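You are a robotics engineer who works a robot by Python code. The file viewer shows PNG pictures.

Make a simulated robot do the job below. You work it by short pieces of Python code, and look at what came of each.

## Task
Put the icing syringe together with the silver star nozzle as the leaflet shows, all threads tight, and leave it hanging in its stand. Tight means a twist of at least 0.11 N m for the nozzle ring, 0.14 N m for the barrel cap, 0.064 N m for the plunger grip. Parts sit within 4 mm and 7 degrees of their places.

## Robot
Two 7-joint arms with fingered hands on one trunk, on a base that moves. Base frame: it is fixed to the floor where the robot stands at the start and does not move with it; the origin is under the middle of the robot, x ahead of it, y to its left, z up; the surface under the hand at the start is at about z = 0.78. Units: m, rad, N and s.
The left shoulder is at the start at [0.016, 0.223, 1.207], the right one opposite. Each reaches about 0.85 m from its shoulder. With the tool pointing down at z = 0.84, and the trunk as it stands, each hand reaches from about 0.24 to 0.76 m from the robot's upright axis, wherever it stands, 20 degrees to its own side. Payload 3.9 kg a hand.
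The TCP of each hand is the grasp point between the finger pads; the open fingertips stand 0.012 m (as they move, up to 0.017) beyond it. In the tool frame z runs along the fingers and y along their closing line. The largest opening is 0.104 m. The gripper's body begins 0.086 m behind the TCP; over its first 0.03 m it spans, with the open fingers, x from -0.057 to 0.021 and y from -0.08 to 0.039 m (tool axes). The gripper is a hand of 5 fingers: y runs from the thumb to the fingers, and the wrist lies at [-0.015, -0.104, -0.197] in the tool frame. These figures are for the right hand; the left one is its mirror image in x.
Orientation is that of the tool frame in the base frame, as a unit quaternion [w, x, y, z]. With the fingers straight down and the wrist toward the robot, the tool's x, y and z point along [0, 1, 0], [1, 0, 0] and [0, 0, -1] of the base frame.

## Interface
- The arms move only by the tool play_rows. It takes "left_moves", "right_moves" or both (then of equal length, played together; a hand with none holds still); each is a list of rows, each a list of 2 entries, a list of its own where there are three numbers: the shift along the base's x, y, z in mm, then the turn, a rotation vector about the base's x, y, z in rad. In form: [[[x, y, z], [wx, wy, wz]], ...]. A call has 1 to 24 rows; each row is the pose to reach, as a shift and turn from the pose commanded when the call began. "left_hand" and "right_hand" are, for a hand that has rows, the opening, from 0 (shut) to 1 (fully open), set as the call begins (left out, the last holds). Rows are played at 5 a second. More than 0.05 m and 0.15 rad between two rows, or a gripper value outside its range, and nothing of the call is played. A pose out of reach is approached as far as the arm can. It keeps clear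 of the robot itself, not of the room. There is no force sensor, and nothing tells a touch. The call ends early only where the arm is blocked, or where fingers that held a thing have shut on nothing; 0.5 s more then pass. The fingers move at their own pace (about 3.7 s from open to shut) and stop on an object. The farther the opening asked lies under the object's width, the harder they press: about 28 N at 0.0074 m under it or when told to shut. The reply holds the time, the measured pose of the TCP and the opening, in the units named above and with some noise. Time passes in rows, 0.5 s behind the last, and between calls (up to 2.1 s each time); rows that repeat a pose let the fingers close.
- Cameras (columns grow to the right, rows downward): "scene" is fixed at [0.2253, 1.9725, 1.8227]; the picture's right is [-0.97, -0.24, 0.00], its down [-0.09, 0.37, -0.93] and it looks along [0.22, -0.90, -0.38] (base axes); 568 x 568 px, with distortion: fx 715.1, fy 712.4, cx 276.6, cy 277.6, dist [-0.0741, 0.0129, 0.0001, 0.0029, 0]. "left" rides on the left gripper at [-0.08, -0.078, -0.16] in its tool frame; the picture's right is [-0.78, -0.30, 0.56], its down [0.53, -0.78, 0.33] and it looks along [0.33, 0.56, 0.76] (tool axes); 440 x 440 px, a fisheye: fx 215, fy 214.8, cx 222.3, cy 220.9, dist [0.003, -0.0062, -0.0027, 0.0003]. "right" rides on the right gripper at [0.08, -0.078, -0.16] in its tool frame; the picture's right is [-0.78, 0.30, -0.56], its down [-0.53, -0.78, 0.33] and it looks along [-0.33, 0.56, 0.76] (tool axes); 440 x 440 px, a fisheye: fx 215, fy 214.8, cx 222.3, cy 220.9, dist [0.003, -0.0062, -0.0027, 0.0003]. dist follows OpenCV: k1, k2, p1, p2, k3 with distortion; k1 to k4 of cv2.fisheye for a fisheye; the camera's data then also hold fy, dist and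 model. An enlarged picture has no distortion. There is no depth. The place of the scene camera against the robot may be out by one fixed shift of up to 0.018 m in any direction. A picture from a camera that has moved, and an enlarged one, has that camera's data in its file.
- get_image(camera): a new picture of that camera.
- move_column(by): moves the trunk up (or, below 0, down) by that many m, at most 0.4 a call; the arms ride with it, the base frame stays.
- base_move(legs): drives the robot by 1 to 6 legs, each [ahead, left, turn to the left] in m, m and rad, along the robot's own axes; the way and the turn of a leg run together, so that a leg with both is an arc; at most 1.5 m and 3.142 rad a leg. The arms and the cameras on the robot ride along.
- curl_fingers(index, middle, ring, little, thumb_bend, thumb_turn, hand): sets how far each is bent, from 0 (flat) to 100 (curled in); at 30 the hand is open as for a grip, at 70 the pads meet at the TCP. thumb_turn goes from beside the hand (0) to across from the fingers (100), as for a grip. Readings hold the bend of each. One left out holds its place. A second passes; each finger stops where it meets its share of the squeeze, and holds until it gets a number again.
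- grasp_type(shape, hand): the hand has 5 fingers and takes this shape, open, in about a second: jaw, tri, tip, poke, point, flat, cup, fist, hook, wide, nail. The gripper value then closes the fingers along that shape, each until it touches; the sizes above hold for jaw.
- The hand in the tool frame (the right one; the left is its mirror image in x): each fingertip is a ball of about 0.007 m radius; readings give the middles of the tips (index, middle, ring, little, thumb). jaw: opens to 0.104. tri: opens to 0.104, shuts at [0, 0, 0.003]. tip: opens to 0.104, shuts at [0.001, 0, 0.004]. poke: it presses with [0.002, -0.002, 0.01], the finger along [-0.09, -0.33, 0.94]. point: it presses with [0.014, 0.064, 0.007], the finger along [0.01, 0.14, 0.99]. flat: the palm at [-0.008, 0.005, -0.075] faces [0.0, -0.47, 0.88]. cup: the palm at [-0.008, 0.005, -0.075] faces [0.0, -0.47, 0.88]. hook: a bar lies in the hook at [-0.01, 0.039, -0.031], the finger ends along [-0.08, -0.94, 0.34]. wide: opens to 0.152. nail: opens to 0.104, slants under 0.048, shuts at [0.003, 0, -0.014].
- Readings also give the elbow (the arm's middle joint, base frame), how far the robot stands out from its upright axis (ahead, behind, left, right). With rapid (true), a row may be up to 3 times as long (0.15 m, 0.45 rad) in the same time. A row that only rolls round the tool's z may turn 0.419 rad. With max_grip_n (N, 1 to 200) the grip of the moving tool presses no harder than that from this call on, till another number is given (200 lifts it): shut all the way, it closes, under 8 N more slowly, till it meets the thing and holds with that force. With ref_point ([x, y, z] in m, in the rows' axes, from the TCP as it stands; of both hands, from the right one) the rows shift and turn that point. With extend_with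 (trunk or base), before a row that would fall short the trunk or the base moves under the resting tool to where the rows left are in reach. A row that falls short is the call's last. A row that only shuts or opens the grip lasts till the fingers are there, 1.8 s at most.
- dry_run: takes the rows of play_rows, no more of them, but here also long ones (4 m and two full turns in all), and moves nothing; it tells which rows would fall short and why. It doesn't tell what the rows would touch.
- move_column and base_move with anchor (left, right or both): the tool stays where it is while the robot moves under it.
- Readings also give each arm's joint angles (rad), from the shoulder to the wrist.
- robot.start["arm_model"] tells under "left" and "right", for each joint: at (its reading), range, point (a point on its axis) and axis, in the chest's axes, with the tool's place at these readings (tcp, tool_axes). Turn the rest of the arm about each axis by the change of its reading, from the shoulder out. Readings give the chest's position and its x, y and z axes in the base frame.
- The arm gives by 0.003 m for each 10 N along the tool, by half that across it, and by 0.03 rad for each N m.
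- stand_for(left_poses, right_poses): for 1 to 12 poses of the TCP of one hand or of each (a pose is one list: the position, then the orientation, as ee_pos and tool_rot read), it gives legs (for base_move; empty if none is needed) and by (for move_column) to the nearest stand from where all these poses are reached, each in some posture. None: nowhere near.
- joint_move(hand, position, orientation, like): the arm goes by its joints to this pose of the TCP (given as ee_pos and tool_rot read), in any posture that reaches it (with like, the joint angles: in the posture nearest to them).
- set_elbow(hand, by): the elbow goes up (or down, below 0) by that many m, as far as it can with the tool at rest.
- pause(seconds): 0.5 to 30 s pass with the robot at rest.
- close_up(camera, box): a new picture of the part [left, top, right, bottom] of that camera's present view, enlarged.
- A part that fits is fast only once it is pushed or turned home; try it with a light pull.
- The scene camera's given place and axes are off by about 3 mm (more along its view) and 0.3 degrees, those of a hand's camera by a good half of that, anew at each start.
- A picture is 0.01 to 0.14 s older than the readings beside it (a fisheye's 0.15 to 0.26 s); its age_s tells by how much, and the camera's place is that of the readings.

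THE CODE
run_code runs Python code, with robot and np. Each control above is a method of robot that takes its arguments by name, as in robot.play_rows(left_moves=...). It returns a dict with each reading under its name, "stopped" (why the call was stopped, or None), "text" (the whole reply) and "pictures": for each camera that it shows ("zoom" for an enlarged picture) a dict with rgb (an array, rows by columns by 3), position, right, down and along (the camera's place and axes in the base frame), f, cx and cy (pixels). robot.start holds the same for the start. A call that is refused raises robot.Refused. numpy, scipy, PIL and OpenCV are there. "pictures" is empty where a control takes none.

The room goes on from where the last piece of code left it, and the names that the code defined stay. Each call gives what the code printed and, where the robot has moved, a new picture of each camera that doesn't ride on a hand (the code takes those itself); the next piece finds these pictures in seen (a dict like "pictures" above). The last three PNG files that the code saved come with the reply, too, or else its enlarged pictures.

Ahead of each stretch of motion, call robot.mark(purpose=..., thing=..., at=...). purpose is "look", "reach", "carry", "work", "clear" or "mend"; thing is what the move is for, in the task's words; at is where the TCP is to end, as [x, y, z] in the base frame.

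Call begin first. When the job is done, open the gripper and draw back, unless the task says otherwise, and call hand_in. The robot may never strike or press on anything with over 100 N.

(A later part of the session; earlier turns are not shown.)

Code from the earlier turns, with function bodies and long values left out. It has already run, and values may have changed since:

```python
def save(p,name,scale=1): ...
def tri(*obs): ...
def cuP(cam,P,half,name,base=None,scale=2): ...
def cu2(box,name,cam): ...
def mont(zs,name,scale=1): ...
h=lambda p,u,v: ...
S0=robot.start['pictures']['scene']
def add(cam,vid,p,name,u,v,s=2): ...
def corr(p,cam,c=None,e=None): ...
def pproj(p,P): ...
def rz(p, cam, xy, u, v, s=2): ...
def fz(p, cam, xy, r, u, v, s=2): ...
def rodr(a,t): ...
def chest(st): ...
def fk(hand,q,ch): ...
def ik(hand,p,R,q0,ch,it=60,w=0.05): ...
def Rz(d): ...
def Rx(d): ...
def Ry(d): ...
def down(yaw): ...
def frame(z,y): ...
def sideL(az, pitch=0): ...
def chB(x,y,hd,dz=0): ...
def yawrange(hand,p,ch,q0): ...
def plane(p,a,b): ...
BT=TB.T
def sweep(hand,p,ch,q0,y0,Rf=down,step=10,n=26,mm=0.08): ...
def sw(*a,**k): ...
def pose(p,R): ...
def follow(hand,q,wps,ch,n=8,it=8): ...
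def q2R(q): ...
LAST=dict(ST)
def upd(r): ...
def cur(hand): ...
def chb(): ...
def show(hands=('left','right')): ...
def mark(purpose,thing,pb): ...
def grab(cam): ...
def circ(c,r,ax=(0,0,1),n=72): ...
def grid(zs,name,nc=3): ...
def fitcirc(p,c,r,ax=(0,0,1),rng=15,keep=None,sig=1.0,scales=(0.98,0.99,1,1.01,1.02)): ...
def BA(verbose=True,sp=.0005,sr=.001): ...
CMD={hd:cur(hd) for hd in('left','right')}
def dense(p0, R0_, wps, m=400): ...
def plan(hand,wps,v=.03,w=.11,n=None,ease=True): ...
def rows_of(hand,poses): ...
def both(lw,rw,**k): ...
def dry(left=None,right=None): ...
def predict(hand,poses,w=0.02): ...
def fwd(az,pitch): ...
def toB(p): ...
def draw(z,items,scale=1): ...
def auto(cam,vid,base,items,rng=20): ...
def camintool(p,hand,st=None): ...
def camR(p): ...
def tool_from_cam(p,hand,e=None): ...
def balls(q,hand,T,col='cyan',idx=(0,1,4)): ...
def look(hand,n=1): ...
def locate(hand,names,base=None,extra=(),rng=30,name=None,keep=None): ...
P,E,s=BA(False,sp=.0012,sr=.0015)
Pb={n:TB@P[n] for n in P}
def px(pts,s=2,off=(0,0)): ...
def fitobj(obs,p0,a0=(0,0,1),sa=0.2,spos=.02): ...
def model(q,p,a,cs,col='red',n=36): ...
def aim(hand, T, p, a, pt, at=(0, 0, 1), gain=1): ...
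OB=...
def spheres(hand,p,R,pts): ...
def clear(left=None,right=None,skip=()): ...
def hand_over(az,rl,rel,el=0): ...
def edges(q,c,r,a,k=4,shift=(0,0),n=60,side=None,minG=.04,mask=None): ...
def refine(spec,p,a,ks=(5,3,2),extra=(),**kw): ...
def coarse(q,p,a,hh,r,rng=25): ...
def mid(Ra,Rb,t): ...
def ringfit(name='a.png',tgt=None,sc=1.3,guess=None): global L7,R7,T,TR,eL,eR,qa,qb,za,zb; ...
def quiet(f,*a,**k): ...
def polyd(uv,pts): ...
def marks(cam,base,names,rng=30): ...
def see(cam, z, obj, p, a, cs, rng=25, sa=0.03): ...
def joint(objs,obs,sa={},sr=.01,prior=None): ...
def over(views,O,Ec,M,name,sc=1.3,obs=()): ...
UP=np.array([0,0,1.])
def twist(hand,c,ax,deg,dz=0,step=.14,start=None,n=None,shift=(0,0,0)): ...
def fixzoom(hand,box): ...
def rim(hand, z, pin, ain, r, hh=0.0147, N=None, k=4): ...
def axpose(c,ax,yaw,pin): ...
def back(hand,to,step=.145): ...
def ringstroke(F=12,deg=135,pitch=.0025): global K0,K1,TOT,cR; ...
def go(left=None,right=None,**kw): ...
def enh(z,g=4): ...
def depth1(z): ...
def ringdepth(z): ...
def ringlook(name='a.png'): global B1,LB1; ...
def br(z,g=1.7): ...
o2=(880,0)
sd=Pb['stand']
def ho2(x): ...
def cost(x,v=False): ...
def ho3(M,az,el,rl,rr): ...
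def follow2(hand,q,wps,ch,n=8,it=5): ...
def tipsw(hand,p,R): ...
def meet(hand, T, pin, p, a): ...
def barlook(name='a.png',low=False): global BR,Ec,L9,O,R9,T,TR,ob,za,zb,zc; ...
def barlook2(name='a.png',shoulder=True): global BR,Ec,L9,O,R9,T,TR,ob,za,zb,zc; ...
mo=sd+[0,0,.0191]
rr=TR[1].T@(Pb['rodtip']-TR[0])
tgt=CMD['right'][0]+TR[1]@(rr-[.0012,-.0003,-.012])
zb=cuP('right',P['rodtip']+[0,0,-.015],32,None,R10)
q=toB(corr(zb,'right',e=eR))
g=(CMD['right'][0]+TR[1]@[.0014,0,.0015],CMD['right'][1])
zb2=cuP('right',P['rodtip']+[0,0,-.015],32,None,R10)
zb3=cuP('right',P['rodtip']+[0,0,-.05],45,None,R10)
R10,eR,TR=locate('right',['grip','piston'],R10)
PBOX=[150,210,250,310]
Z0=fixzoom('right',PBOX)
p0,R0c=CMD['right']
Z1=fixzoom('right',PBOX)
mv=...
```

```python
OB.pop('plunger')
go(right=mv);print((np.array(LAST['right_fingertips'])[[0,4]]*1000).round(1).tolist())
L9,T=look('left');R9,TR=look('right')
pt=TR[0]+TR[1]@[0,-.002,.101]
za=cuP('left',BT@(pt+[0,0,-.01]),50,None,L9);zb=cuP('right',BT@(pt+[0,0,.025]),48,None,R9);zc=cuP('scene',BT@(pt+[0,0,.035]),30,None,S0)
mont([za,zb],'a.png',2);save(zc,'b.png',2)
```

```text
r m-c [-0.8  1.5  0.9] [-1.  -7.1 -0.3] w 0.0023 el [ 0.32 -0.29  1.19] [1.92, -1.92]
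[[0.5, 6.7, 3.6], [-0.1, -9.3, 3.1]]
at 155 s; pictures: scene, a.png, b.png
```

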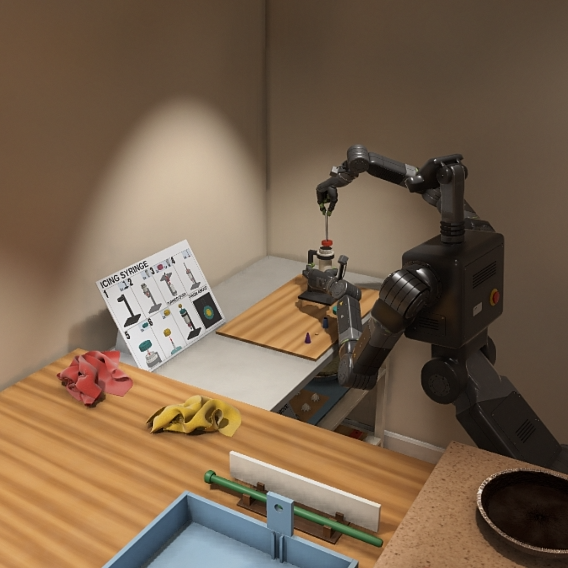

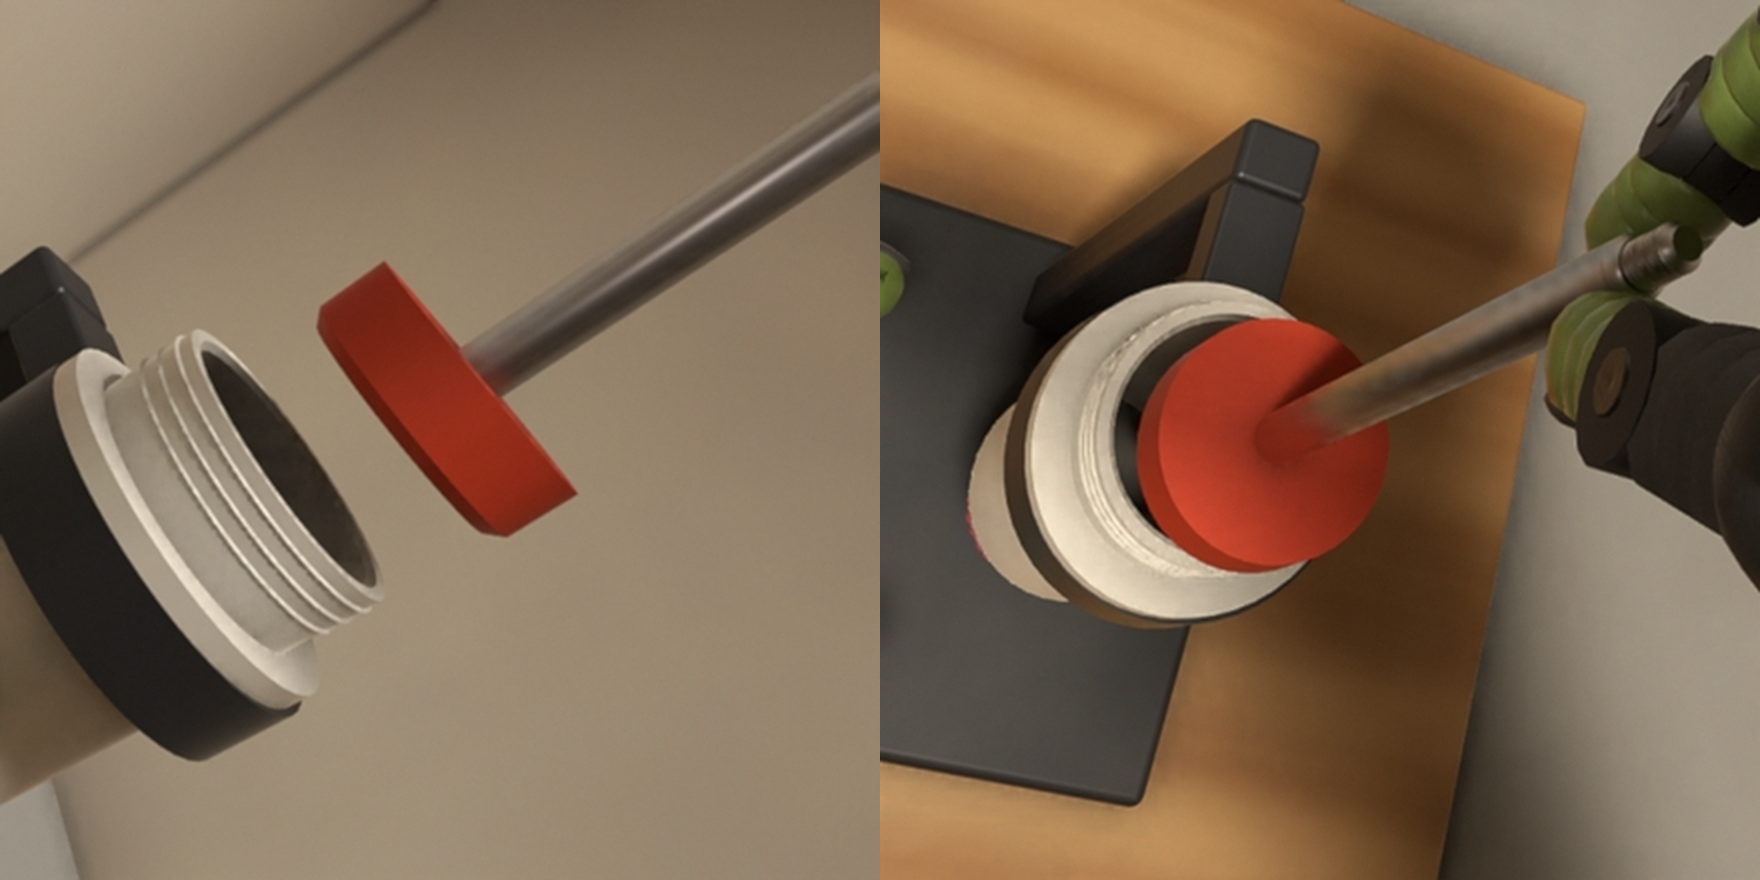

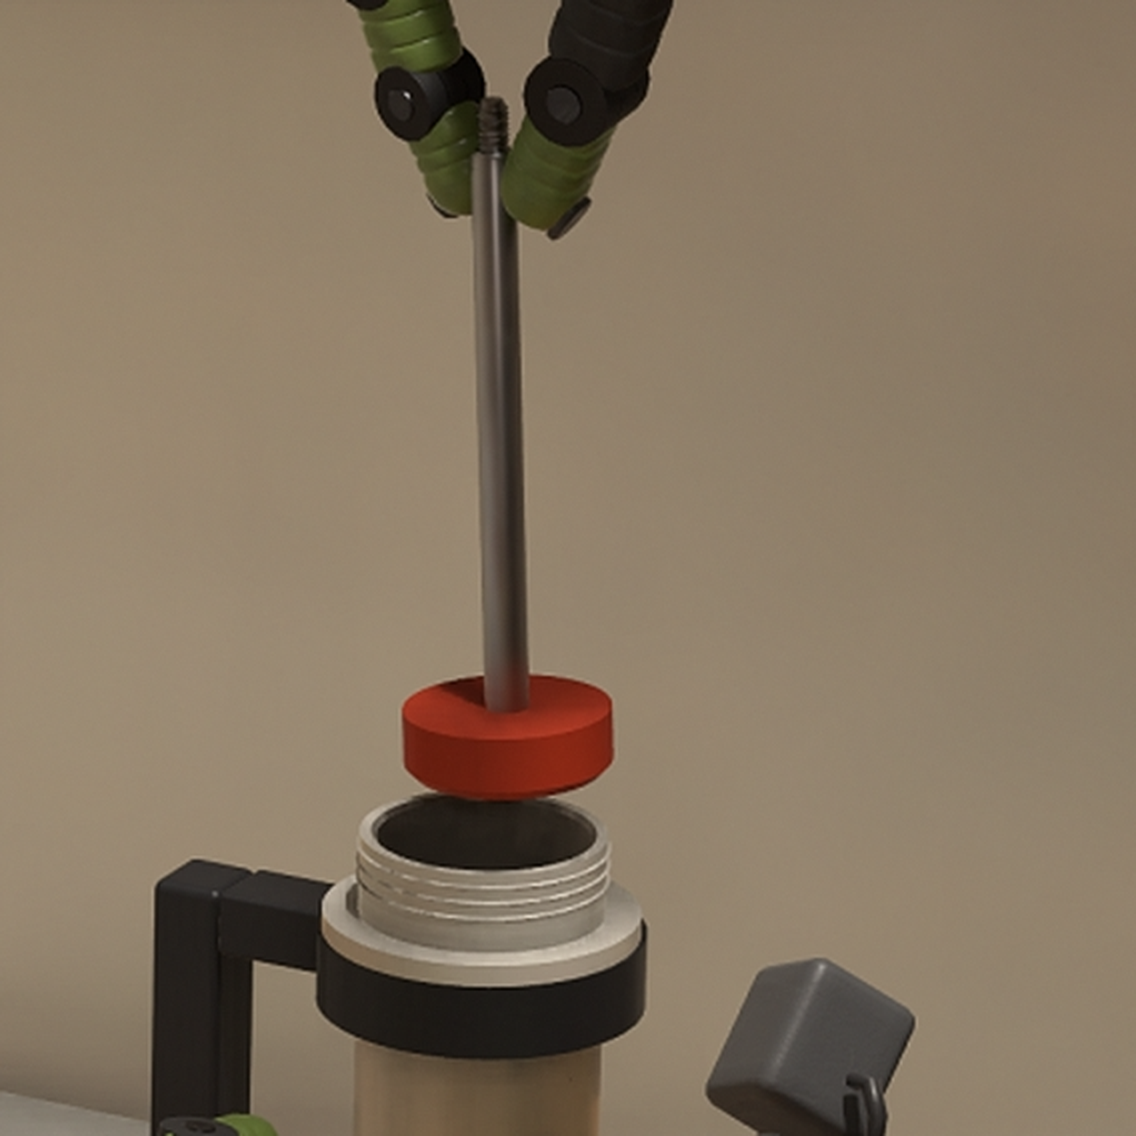

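```python
def mouthobs(za,zb,zc,right=True):
    o=see('left',za,'b',mo,-UP,[(0,.0203),(.0191,.0288,1)],rng=20)+see('scene',zc,'b',mo,-UP,[(.0191,.0288,1),(0,.0203)],rng=5)
    if right: o+=see('right',zb,'b',mo,-UP,[(.0191,.0288,1)],rng=20)
    return o
ob=marks('left',L9,['grip'])+marks('right',R9,['grip','cap'])+mouthobs(za,zb,zc)
p_g=tri((toB(corr(zb,'right')),*px([1274,440],off=o2)[0]),(toB(corr(zc,'scene')),*px([507,707])[0]))[0];a_g=np.array([.04,0,1.])
ob+=see('right',zb,'p',p_g,a_g,[(0,.0187),(-.0103,.0187,1)],rng=10)+see('scene',zc,'p',p_g,a_g,[(0,.0187)],rng=8)
ob+=[('right',zb,'p',.1134,0,px([1687,243],off=o2)),('scene',zc,'p',.1134,0,px([494,100])),('left',za,'p',0,.0187,px([(385,262),(577,493)])),('left',za,'p',None,.0187,px([(350,285),(545,514)])),('left',za,'p',None,.0039,px([(470,343),(510,391),(860,84),(860,146)]))]
O,Ec=joint({'b':(mo,-UP),'p':(p_g,a_g)},ob,sr=.006,sa={'b':.003})
MP=[(0,.0187),(-.0103,.0187),(.1134,.002)];MM=[(0,.0203),(.0191,.0288)]
over([('left',za),('right',zb),('scene',zc)],O,Ec,{'b':MM,'p':MP},'a.png',1.3)
TR=tool_from_cam(R9,'right',Ec['right']);pp,pa=O['p'];print('bottom-mouth',(pp-pa*.0123-O['b'][0])*1000);PIN=(TR[1].T@(pp-TR[0]),TR[1].T@pa);print(PIN)
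```

```text
b [ 0.654  -0.1193  0.9794] [-0. -0. -1.]
p [ 0.6496 -0.1188  1.0045] [0.057 0.004 0.998]
  rad {'b20.3': 20.25, 'b28.8': 28.84, 'p3.9': 3.9, 'p18.7': 18.94} {'left': [-0.1, -0.7, 0.5, 0.0, -0.4, 1.8], 'right': [0.1, -2.4, -0.7, 0.1, 1.7, 0.1], 'scene': [0.3, -0.0, -0.1, 0.0, 0.0, -0.0]}
  rms [('l', 'grip', 0.1), ('r', 'grip', 5.6), ('r', 'cap', 0.6), ('l', 'b', 0.2), ('l', 'b', 0.2), ('s', 'b', 0.1), ('s', 'b', 0.2), ('r', 'b', 0.2), ('r', 'p', 0.3), ('r', 'p', 0.2), ('s', 'p', 0.3), ('r', 'p', 0.4), ('s', 'p', 2.4), ('l', 'p', 8.2), ('l', 'p', 0.3), ('l', 'p', 3.4)]
bottom-mouth [-5.0217  0.4003 12.7498]
(array([-0.0005, -0.0062,  0.1022]), array([ 0.0132,  0.0625, -0.998 ]))
at 155 s; pictures: a.png
```

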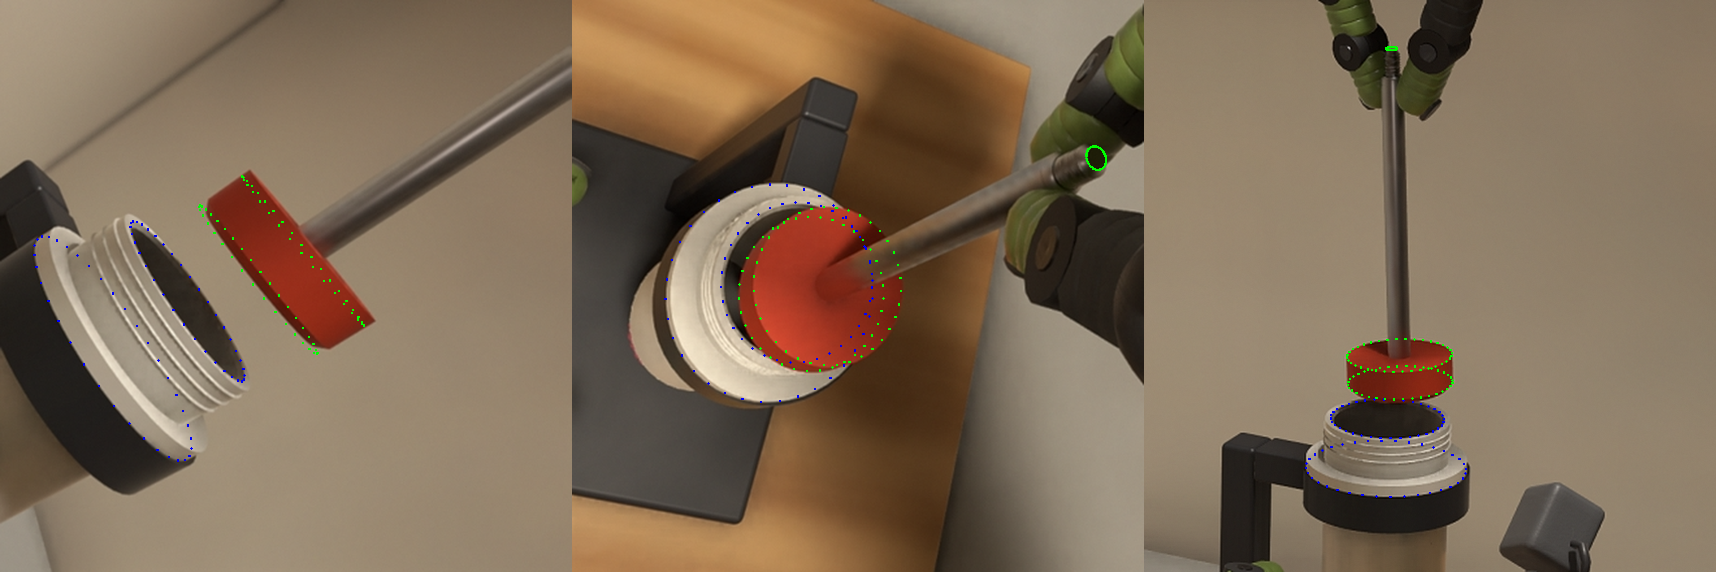

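```python
ob3=marks('left',L9,['grip'])+marks('right',R9,['cap'])
ob3+=[('left',za,'s',-.014,.0297,px([(2,535),(45,615),(110,700),(160,748),(190,761)])),('left',za,'s',None,.0297,px([(20,392),(250,737)])),('left',za,'s',0,.0288,px([(54,385),(64,445),(100,520),(160,605),(230,676),(285,703)]))]
ob3+=see('scene',zc,'s',sd,UP,[(0,.0288,1),(-.014,.0297,1)],rng=4)+see('right',zb,'s',sd,UP,[(0,.0288,1)],rng=20)
ob3+=[o for o in ob if o[2]=='p']+[('left',za,'p',0,0,px([(478,373)]))]
O,Ec=joint({'s':(sd,UP),'p':(pp,pa)},ob3,sr=.006,sa={'s':.002},prior=lambda O:(O['s'][0]-sd)/.0003)
over([('left',za),('right',zb),('scene',zc)],O,Ec,{'s':[(0,.0288),(-.014,.0297),(.0189,.0223)],'p':MP},'a.png',1.3)
TR=tool_from_cam(R9,'right',Ec['right']);pp,pa=O['p'];print('bottom-mouth',(pp-pa*.0123-O['s'][0]-[0,0,.0189])*1000);PIN=(TR[1].T@(pp-TR[0]),TR[1].T@pa);print(PIN,TR[1].T@(pp+pa*.1134-TR[0]))
```

```text
s [ 0.6534 -0.1193  0.9599] [0. 0. 1.]
p [ 0.6488 -0.1181  1.0044] [0.052 0.009 0.999]
  rad {'p3.9': 3.9, 'p18.7': 18.73, 's28.8': 28.96, 's29.7': 29.5} {'left': [0.1, -0.2, 3.2, -4.6, -2.2, 1.2], 'right': [-0.9, -1.0, 1.8, 0.2, -0.0, 0.8], 'scene': [0.7, 0.5, -0.1, -0.0, 0.0, 0.0]}
  rms [('l', 'grip', 0.3), ('r', 'cap', 0.2), ('l', 's', 1.1), ('l', 's', 2.3), ('l', 's', 3.0), ('s', 's', 0.1), ('s', 's', 0.6), ('r', 's', 0.5), ('r', 'p', 0.2), ('r', 'p', 0.2), ('s', 'p', 0.4), ('r', 'p', 0.1), ('s', 'p', 1.9), ('l', 'p', 1.5), ('l', 'p', 0.5), ('l', 'p', 3.8), ('l', 'p', 2.4)]
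bottom-mouth [-5.218   1.0351 13.2461]
(array([ 0.0004, -0.007 ,  0.0992]), array([ 0.0193,  0.0561, -0.9982])) [ 0.0026 -0.0007 -0.014 ]
at 155 s; pictures: a.png
```

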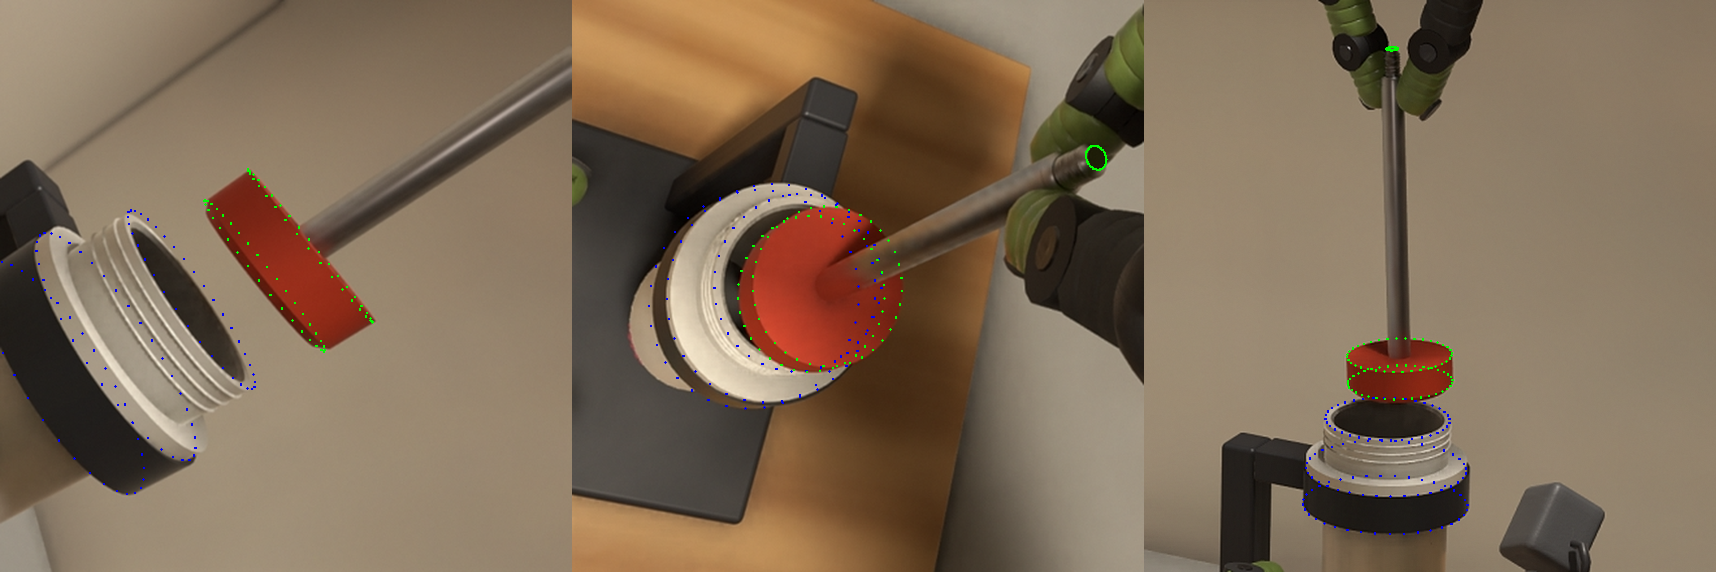

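```python
mo=O['s'][0]+[0,0,.0182];pb=pp-pa*.0123+[0,-.0003,0]
g1=aim('right',TR,pb,pa,mo+[0,0,.008]);g2=aim('right',TR,pb,pa,mo+[0,0,-.006])
go(right=plan('right',[g1,(g1[0]-[0,0,.004],g1[1]),g2],v=.0035))
def plook(name='a.png'):
    global L9,R9,za,zb,zc
    L9,T=look('left');R9,TR=look('right')
    za=cuP('left',BT@(mo+[0,0,.01]),50,None,L9);zb=cuP('right',BT@((mo+TR[0])/2),48,None,R9);zc=cuP('scene',BT@(mo+[0,0,.04]),26,None,S0)
    mont([za,zb,zc],name,1.1);print((np.array(LAST['right_fingertips'])[[0,4]]*1000).round(1).tolist())
plook()
```

```text
r m-c [-0.  -1.1  1.3] [-2.9 -1.7  0.7] w 0.0023 el [ 0.31 -0.3   1.17] [1.92, -1.92]
[[0.5, 6.7, 3.6], [-0.1, -9.3, 3.1]]
at 157 s; pictures: scene, a.png
```

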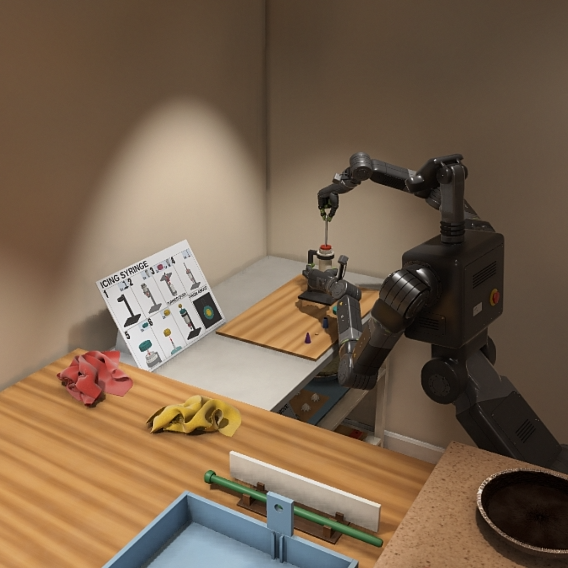

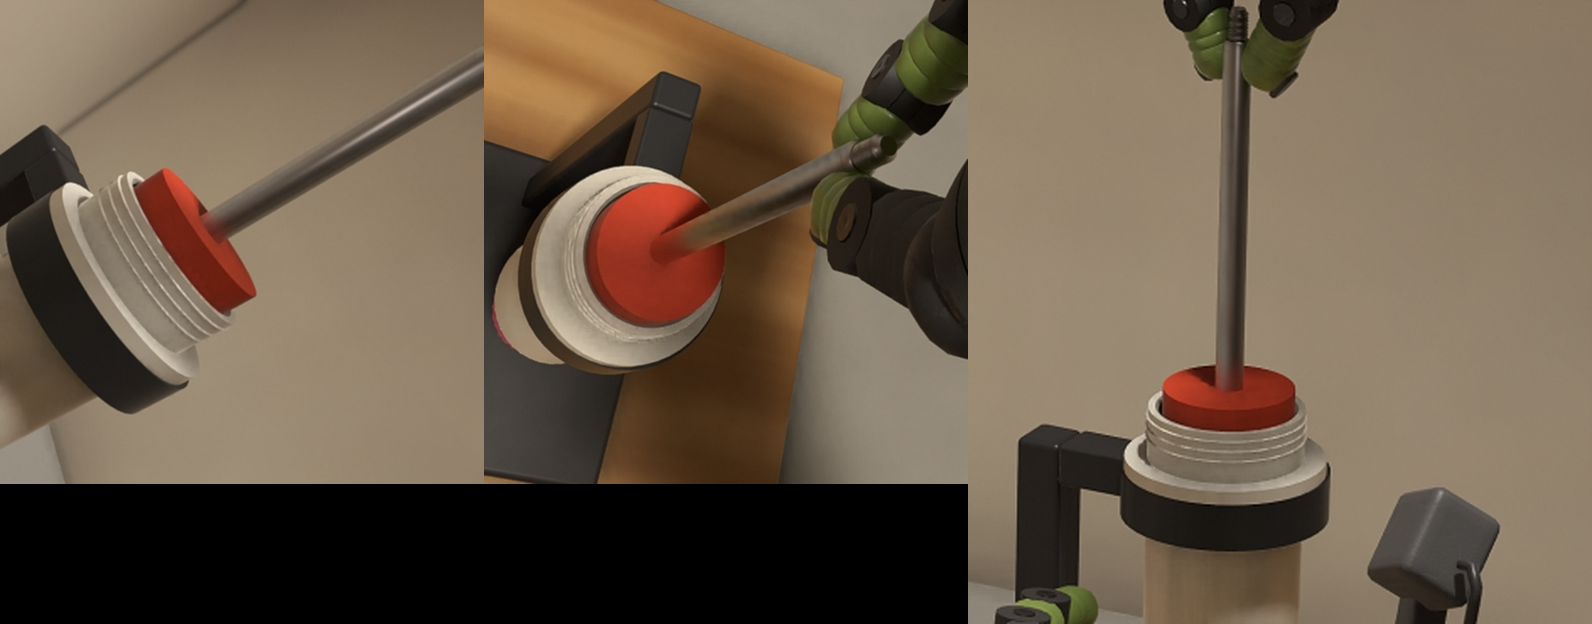

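```python
TBOX=[185,235,235,285]
Z0=fixzoom('right',TBOX);p0=CMD['right'][0]
mark('work','plunger',p0+[0,0,-.078])
go(right=plan('right',[(p0+[.0003,.0002,-.072],None)],v=.007))
Z1=fixzoom('right',TBOX);mont([Z0,Z1],'b.png');plook()
```

```text
r m-c [-0.3  0.3 -0.2] [-2.9 -1.7  0.7] w 0.0023 el [ 0.31 -0.31  1.14] [2.269, -2.269]
[[0.5, 6.7, 3.6], [-0.1, -9.3, 3.1]]
at 160 s; pictures: scene, b.png, a.png
```

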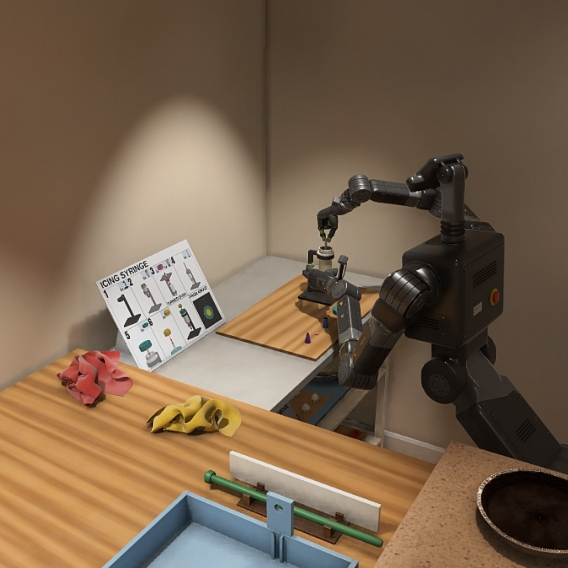

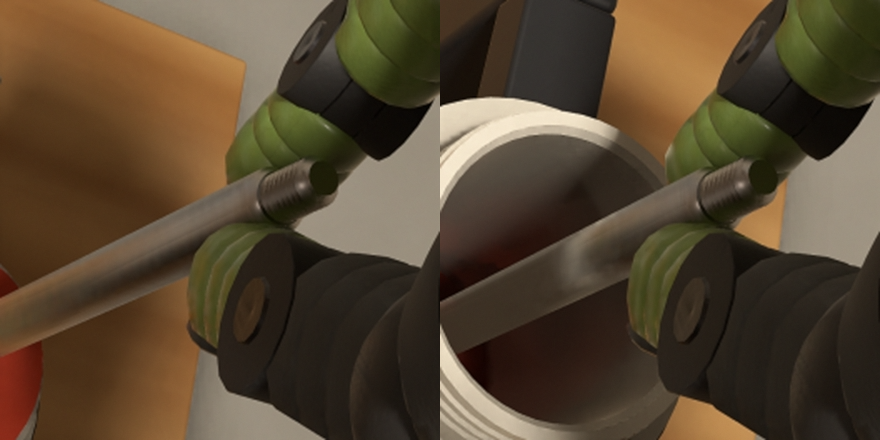

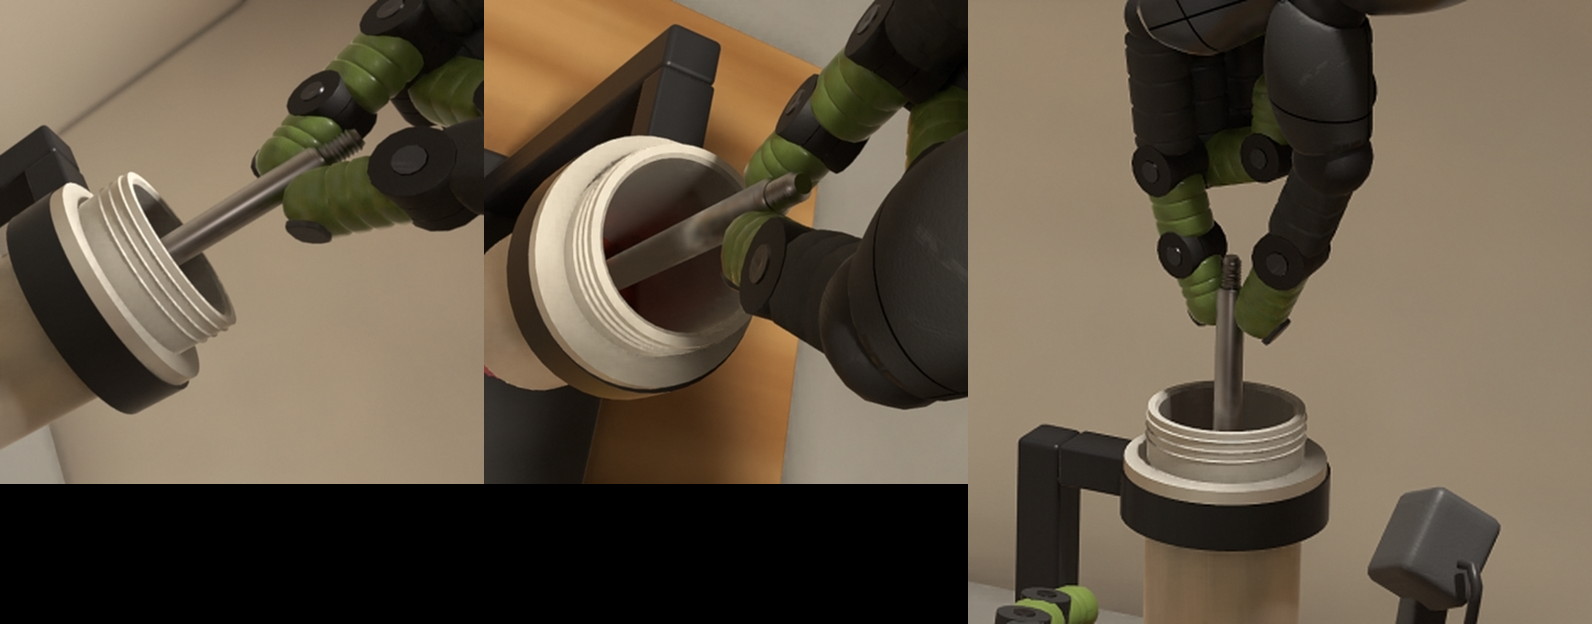

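```python
def rodtop(z):
    q=toB(corr(z,'scene'));return q
SR=[312,228,342,258]
Sa=robot.close_up(camera='scene',box=SR)['pictures']['zoom']
go(right=plan('right',[(CMD['right'][0]+[0,0,-.0075],None)],v=.002,ease=False))
Sb=robot.close_up(camera='scene',box=SR)['pictures']['zoom'];Z2=fixzoom('right',TBOX)
q=toB(corr(Sa,'scene'));it=[(pproj(q,mo+[0,0,hh]),'lime') for hh in(0,.04,.045,.05)]
mont([draw(Sa,it),draw(Sb,it),Z2],'a.png')
```

```text
r m-c [0.7 0.8 0.5] [-3.1  1.1  0.7] w 0.0023 el [ 0.31 -0.31  1.14] [2.269, -2.269]
at 161 s; pictures: scene, a.png
```

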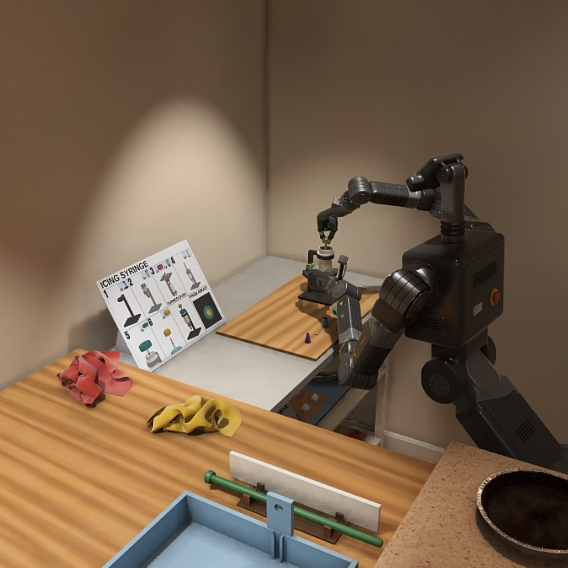

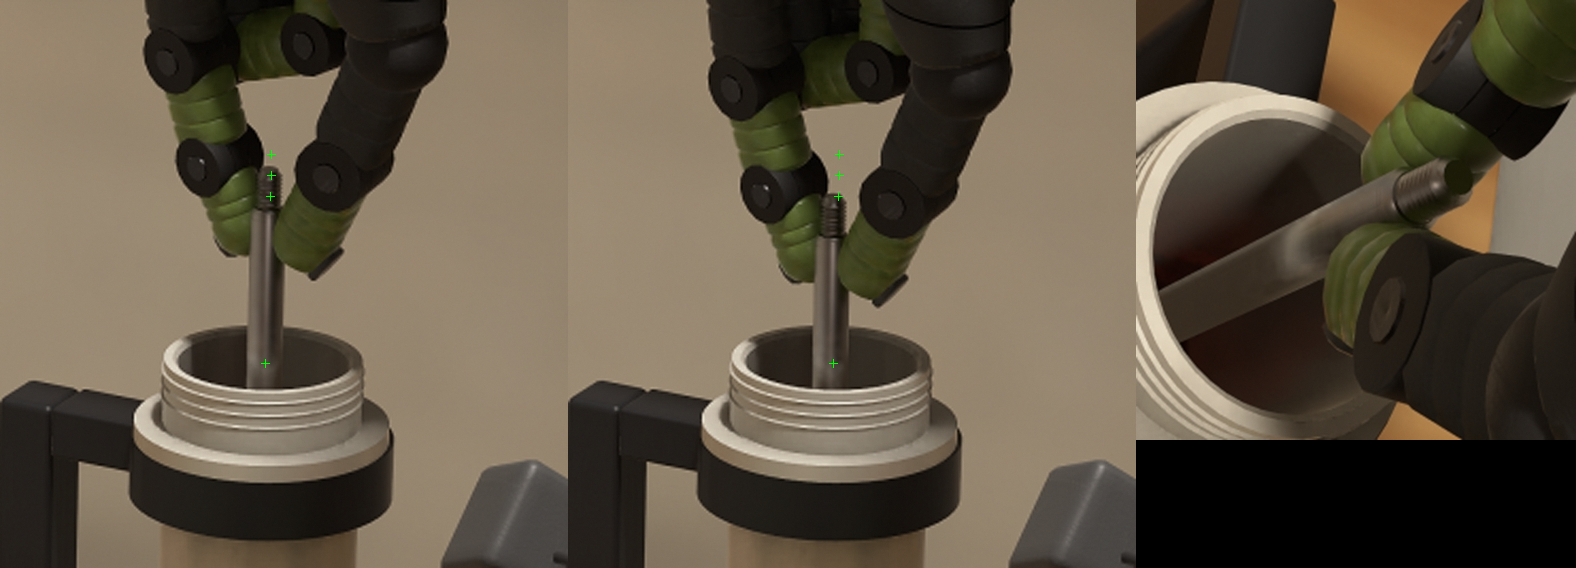

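```python
go(right=plan('right',[(CMD['right'][0]+[0,0,-.0022],None)],v=.0012,ease=False))
Sc_=robot.close_up(camera='scene',box=SR)['pictures']['zoom'];Z3=fixzoom('right',TBOX)
mont([draw(Sb,it),draw(Sc_,it),Z3],'a.png')
```

```text
r m-c [-1.   0.7  2.1] [-2.9 -1.7  0.7] w 0.0023 el [ 0.31 -0.31  1.14] [2.269, -2.269]
at 162 s; pictures: scene, a.png
```

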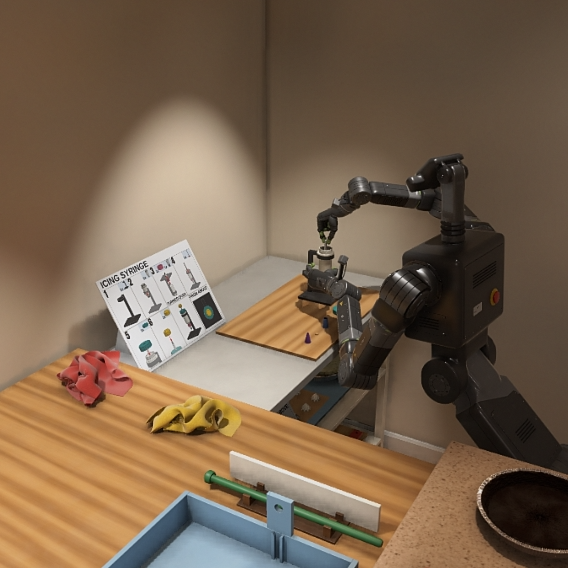

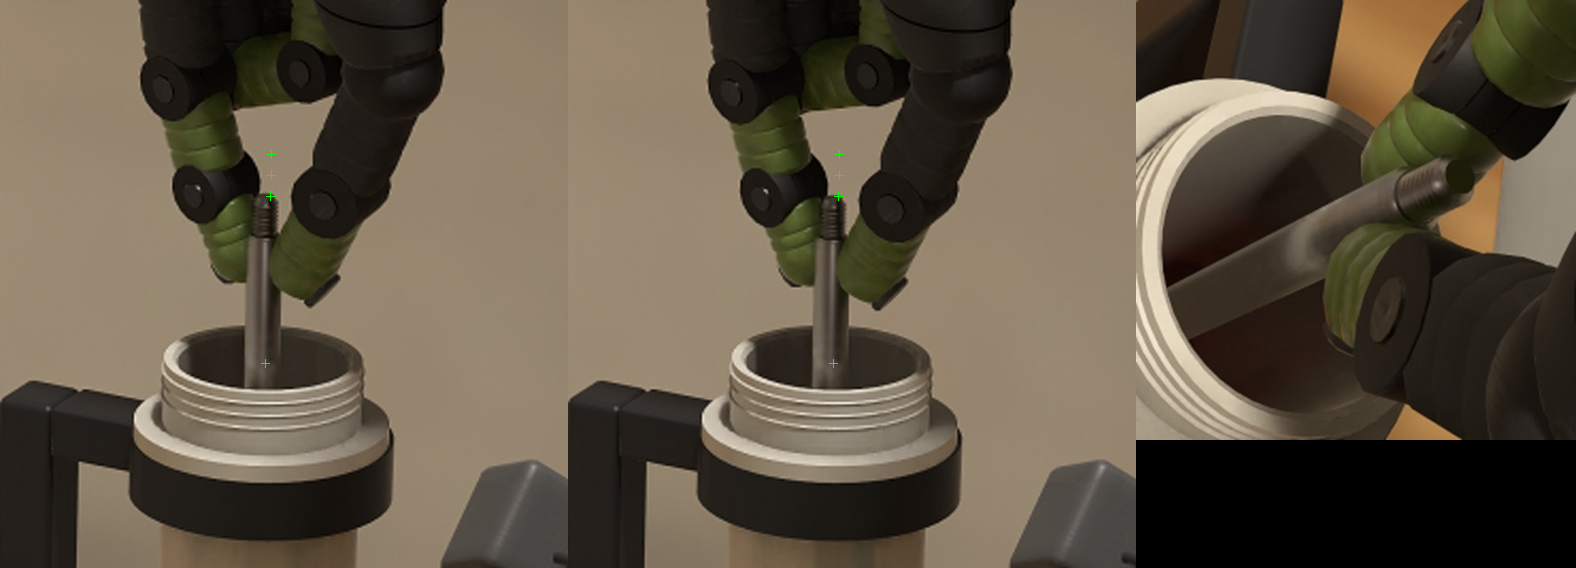

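```python
pL,RLc=CMD['left'];pR,RRc=CMD['right'];cp=Pb['cap'];PREL=(pL.copy(),RLc.copy())
OB['rod']=(sd[0],sd[1],.005,.97,1.019);OB['body']=(sd[0],sd[1],.0225,.86,.96)
RC=down(30)
lw=plan('left',[(pL+[0,.17,0],RLc)],n=12);lw+=[lw[-1]]*8
rw=plan('right',[(pR+[0,0,.055],RRc),(np.r_[cp[0],cp[1]-.02,1.07],down(20)),(np.r_[cp[:2],.97],RC),(np.r_[cp[:2],.845],RC)],n=20)
mv=dict(left=lw,right=rw);clear(**mv);clear(left=lw+lw[-1:],right=rw+[(np.r_[cp[:2],.806],RC)]);predict('right',rw,0)
if dry(**mv):
    mark('clear','plunger',pR+[0,0,.04])
    go(right=[(pR+[0,0,.001],RRc),(pR+[0,0,.002],RRc),(pR+[0,0,.002],RRc)],right_hand=.3)
    if LAST['right_grip_width']>.018:
        mark('reach','barrel cap',cp)
        go(**mv)
        upd(robot.grasp_type(shape='tri',hand='right'));show(['right'])
        R10,eR,TR=locate('right',['cap','blue']);L10,eL,T=locate('left',['grip','cap']);print(TR[0]-CMD['right'][0],TR[1].T@(cp-TR[0])*1000)
        mont([L10,R10,robot.close_up(camera='scene',box=SR)['pictures']['zoom']],'a.png',1.1)
```

```text
{'l:table': (38, 13, 3), 'l:blue': (46, 6, 3), 'l:purple': (46, 6, 10), 'r:wall': (17, 11, 15), 'r:stand': (39, 2, 16), 'r:cap': (55, 3, 19), 'r:hung': (40, 2, 15), 'r:rod': (28, 10, 0), 'r:body': (47, 2, 16)}
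   left n 20 err/margin/travel [0.    0.35  0.876] q [ 0.33  0.32 -0.52  2.05  0.   -0.61  1.9 ]
   right n 20 err/margin/travel [0.    0.442 1.415] q [ 1.43  0.93 -1.48  2.05  1.09 -0.97  0.52]
{'l:table': (38, 13, 3), 'l:blue': (46, 6, 3), 'l:purple': (46, 6, 10), 'r:wall': (17, 11, 15), 'r:table': (30, 3, 20), 'r:stand': (39, 2, 16), 'r:cap': (19, 3, 20), 'r:hung': (40, 2, 15), 'r:rod': (28, 10, 0), 'r:body': (47, 2, 16)}
   left n 21 err/margin/travel [0.    0.35  0.889] q [ 0.33  0.31 -0.51  2.05  0.01 -0.61  1.89]
   right n 21 err/margin/travel [0.    0.442 1.561] q [ 1.35  0.92 -1.5   2.02  1.   -0.9   0.54]
right n 20 err 0.0 margin 0.44 elbow min [ 0.275 -0.338  1.064] end [ 0.275 -0.336  1.064] wrist min [ 0.46  -0.121  1.042] end [ 0.466 -0.102  1.042] q [ 1.49  0.93 -1.55  2.05  1.1  -0.93  0.55]
dry: ['every row is in reach']
r m-c [-0.8  0.4  0.4] [-1.8  2.6  0.8] w 0.0309 el [ 0.31 -0.31  1.14] [2.269, -2.269]
l m-c [-0.9  0.9 -1.7] [-2.7  4.6 -2.7] w 0.0569 el [0.31 0.49 0.82] [5.585, -2.269]
r m-c [ 0.4 -0.4  0.5] [ 4.1 -5.9  0.6] w 0.0309 el [ 0.28 -0.34  1.07] [2.443, -3.316]
t 169.9 stopped None base [0.1553, 0.1305, -0.458] chest [0.1108 0.171  1.1053]
right p [ 0.5491 -0.0368  0.8454] z [ 0.006  0.004 -1.   ] y [0.866 0.501 0.007] w 0.0927 elbow [ 0.275 -0.338  1.066]
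   q [1.501, 0.937, -1.557, 2.061, 1.094, -0.929, 0.557] bend [31.0, 33.0, 95.0, 96.0, 37.0, 98.0]
   tips [[6.2, 58.1, 2.4], [-8.7, 54.7, 2.5], [-25.3, -7.0, -56.2], [-36.0, -8.5, -61.7], [-0.4, -57.8, 1.1]]
  cap [ 2.7 -0.9] 1.0 0.63 ;  blue [ 3.3 10.4] 1.028 0.75 ;
  e [ 0.1 -0.3 -2.1 -0.2 -0.1  4.3] res [-0.3  0.4  0.3 -0.4]
  grip [-8.7 -4.5] 1.01 0.44 ;  cap [-11.9  -5.8] 1.007 0.78 ;
  e [ 1.6  0.5 -0.2 -0.4  0.3 -0.2] res [-0.2  0.   0.3  0. ]
[-0.0022  0.0014  0.0035] [-2.4322  0.865  39.4287]
at 170 s; pictures: scene, a.png
```

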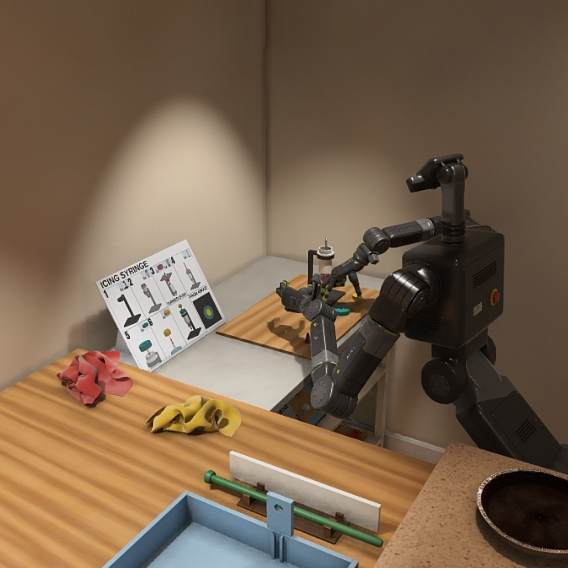

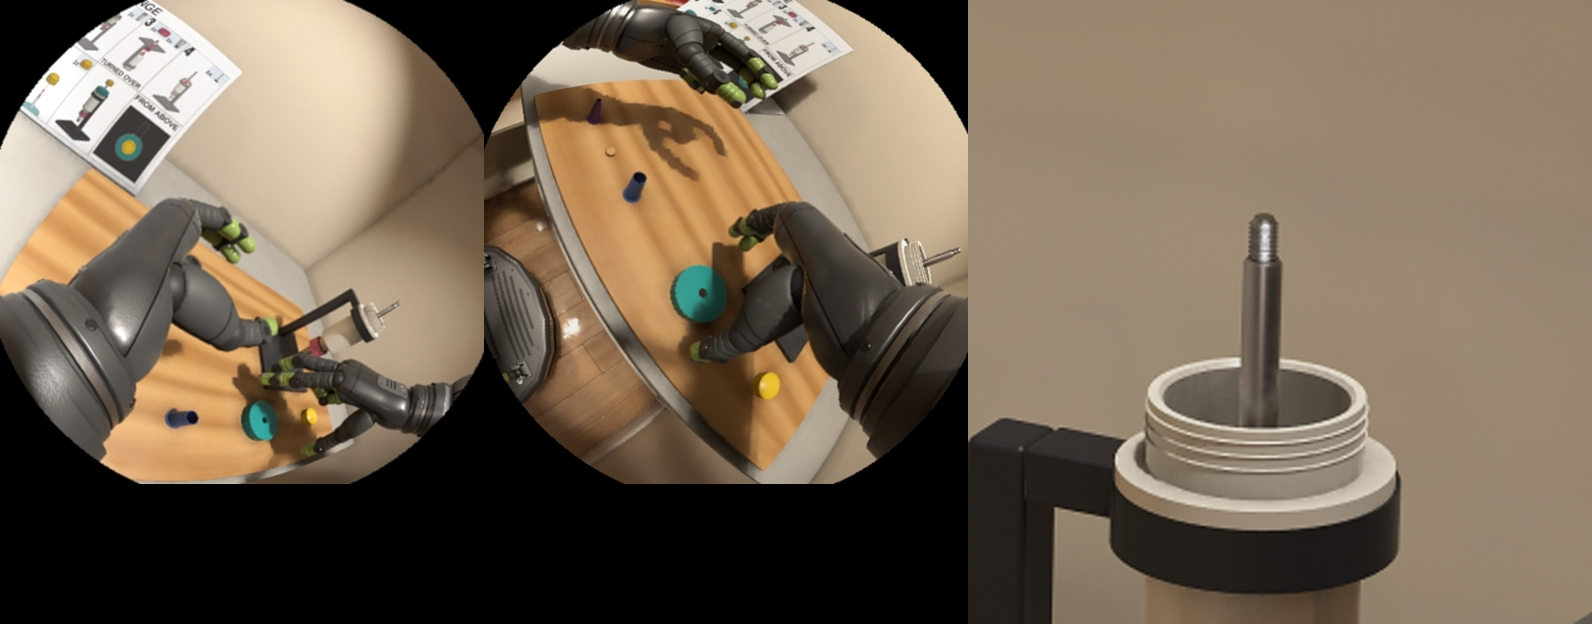

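```python
R10,eR,TR=locate('right',['cap','grip','purple'],R10);rr=TR[1].T@(cp-TR[0]);print(TR[0]-CMD['right'][0],rr*1000,LAST['stands out'])
g=meet('right',TR,[.0006,-.0003,-.0003],cp,-UP)
mv=plan('right',[(g[0]+[0,0,.02],g[1]),g],v=.008);predict('right',mv,0)
go(right=mv,right_hand=.68)
R10,eR,TR=locate('right',['cap','grip','purple']);rr=TR[1].T@(cp-TR[0]);print(TR[0]-CMD['right'][0],rr*1000);show(['right'])
L10,eL,T=quiet(locate,'left',['grip','cap'])
za=cuP('left',P['cap'],36,None,L10);zb=cuP('right',P['cap'],62,None,R10)
mont([draw(za,balls(toB(corr(za,'left',e=eL)),'right',TR),1.5),draw(zb,balls(toB(corr(zb,'right',e=eR)),'right',TR),1.5)],'a.png')
```

```text
cap [ 2.8 -0.9] 0.999 0.63 ;  grip [-1.3 -9.2] 1.001 0.47 ;  purple [ 5.6 13.1] 0.802 0.62 REJECT;
  e [-0.1 -0.4 -2.2 -0.5  0.2  0.9] res [ 0.1 -0.3 -0.1  0.3]
[-0.0023  0.0014  0.0035] [-2.4565  0.984  39.4419] [0.58, 0.406, 0.429, 0.54]
right n 7 err 0.0 margin 0.47 elbow min [ 0.275 -0.335  1.049] end [ 0.277 -0.332  1.049] wrist min [ 0.466 -0.102  1.003] end [ 0.47  -0.102  1.003] q [ 1.43  0.91 -1.59  2.    1.02 -0.86  0.55]
r m-c [ 0.  -0.   0.6] [-3.4 -6.4 -0.6] w 0.07 el [ 0.28 -0.33  1.05] [2.443, -3.316]
  cap [ 8.2 -4.2] 1.0 0.6 ;  grip [  2.  -10.8] 1.002 0.49 ;  purple [11.5 12.2] 0.881 0.66 REJECT;
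  e [-0.9  0.  -1.9 -0.6 -0.1  0.6] res [-0.  -0.2 -0.   0.2]
[-0.0019  0.0017  0.0035] [ 0.583  -0.7687 -0.3731]
t 171.9 stopped None base [0.1553, 0.1305, -0.458] chest [0.1108 0.171  1.1053]
right p [ 0.5516 -0.0383  0.8059] z [ 0.001 -0.009 -1.   ] y [ 0.866  0.499 -0.004] w 0.07 elbow [ 0.278 -0.331  1.051]
   q [1.419, 0.913, -1.583, 2.012, 1.0, -0.876, 0.564] bend [43.0, 43.0, 95.0, 96.0, 44.0, 99.0]
   tips [[7.5, 42.0, 4.0], [-9.5, 42.1, 4.0], [-25.3, -7.0, -56.2], [-36.0, -8.5, -61.7], [0.2, -43.0, 3.3]]
at 172 s; pictures: scene, a.png
```

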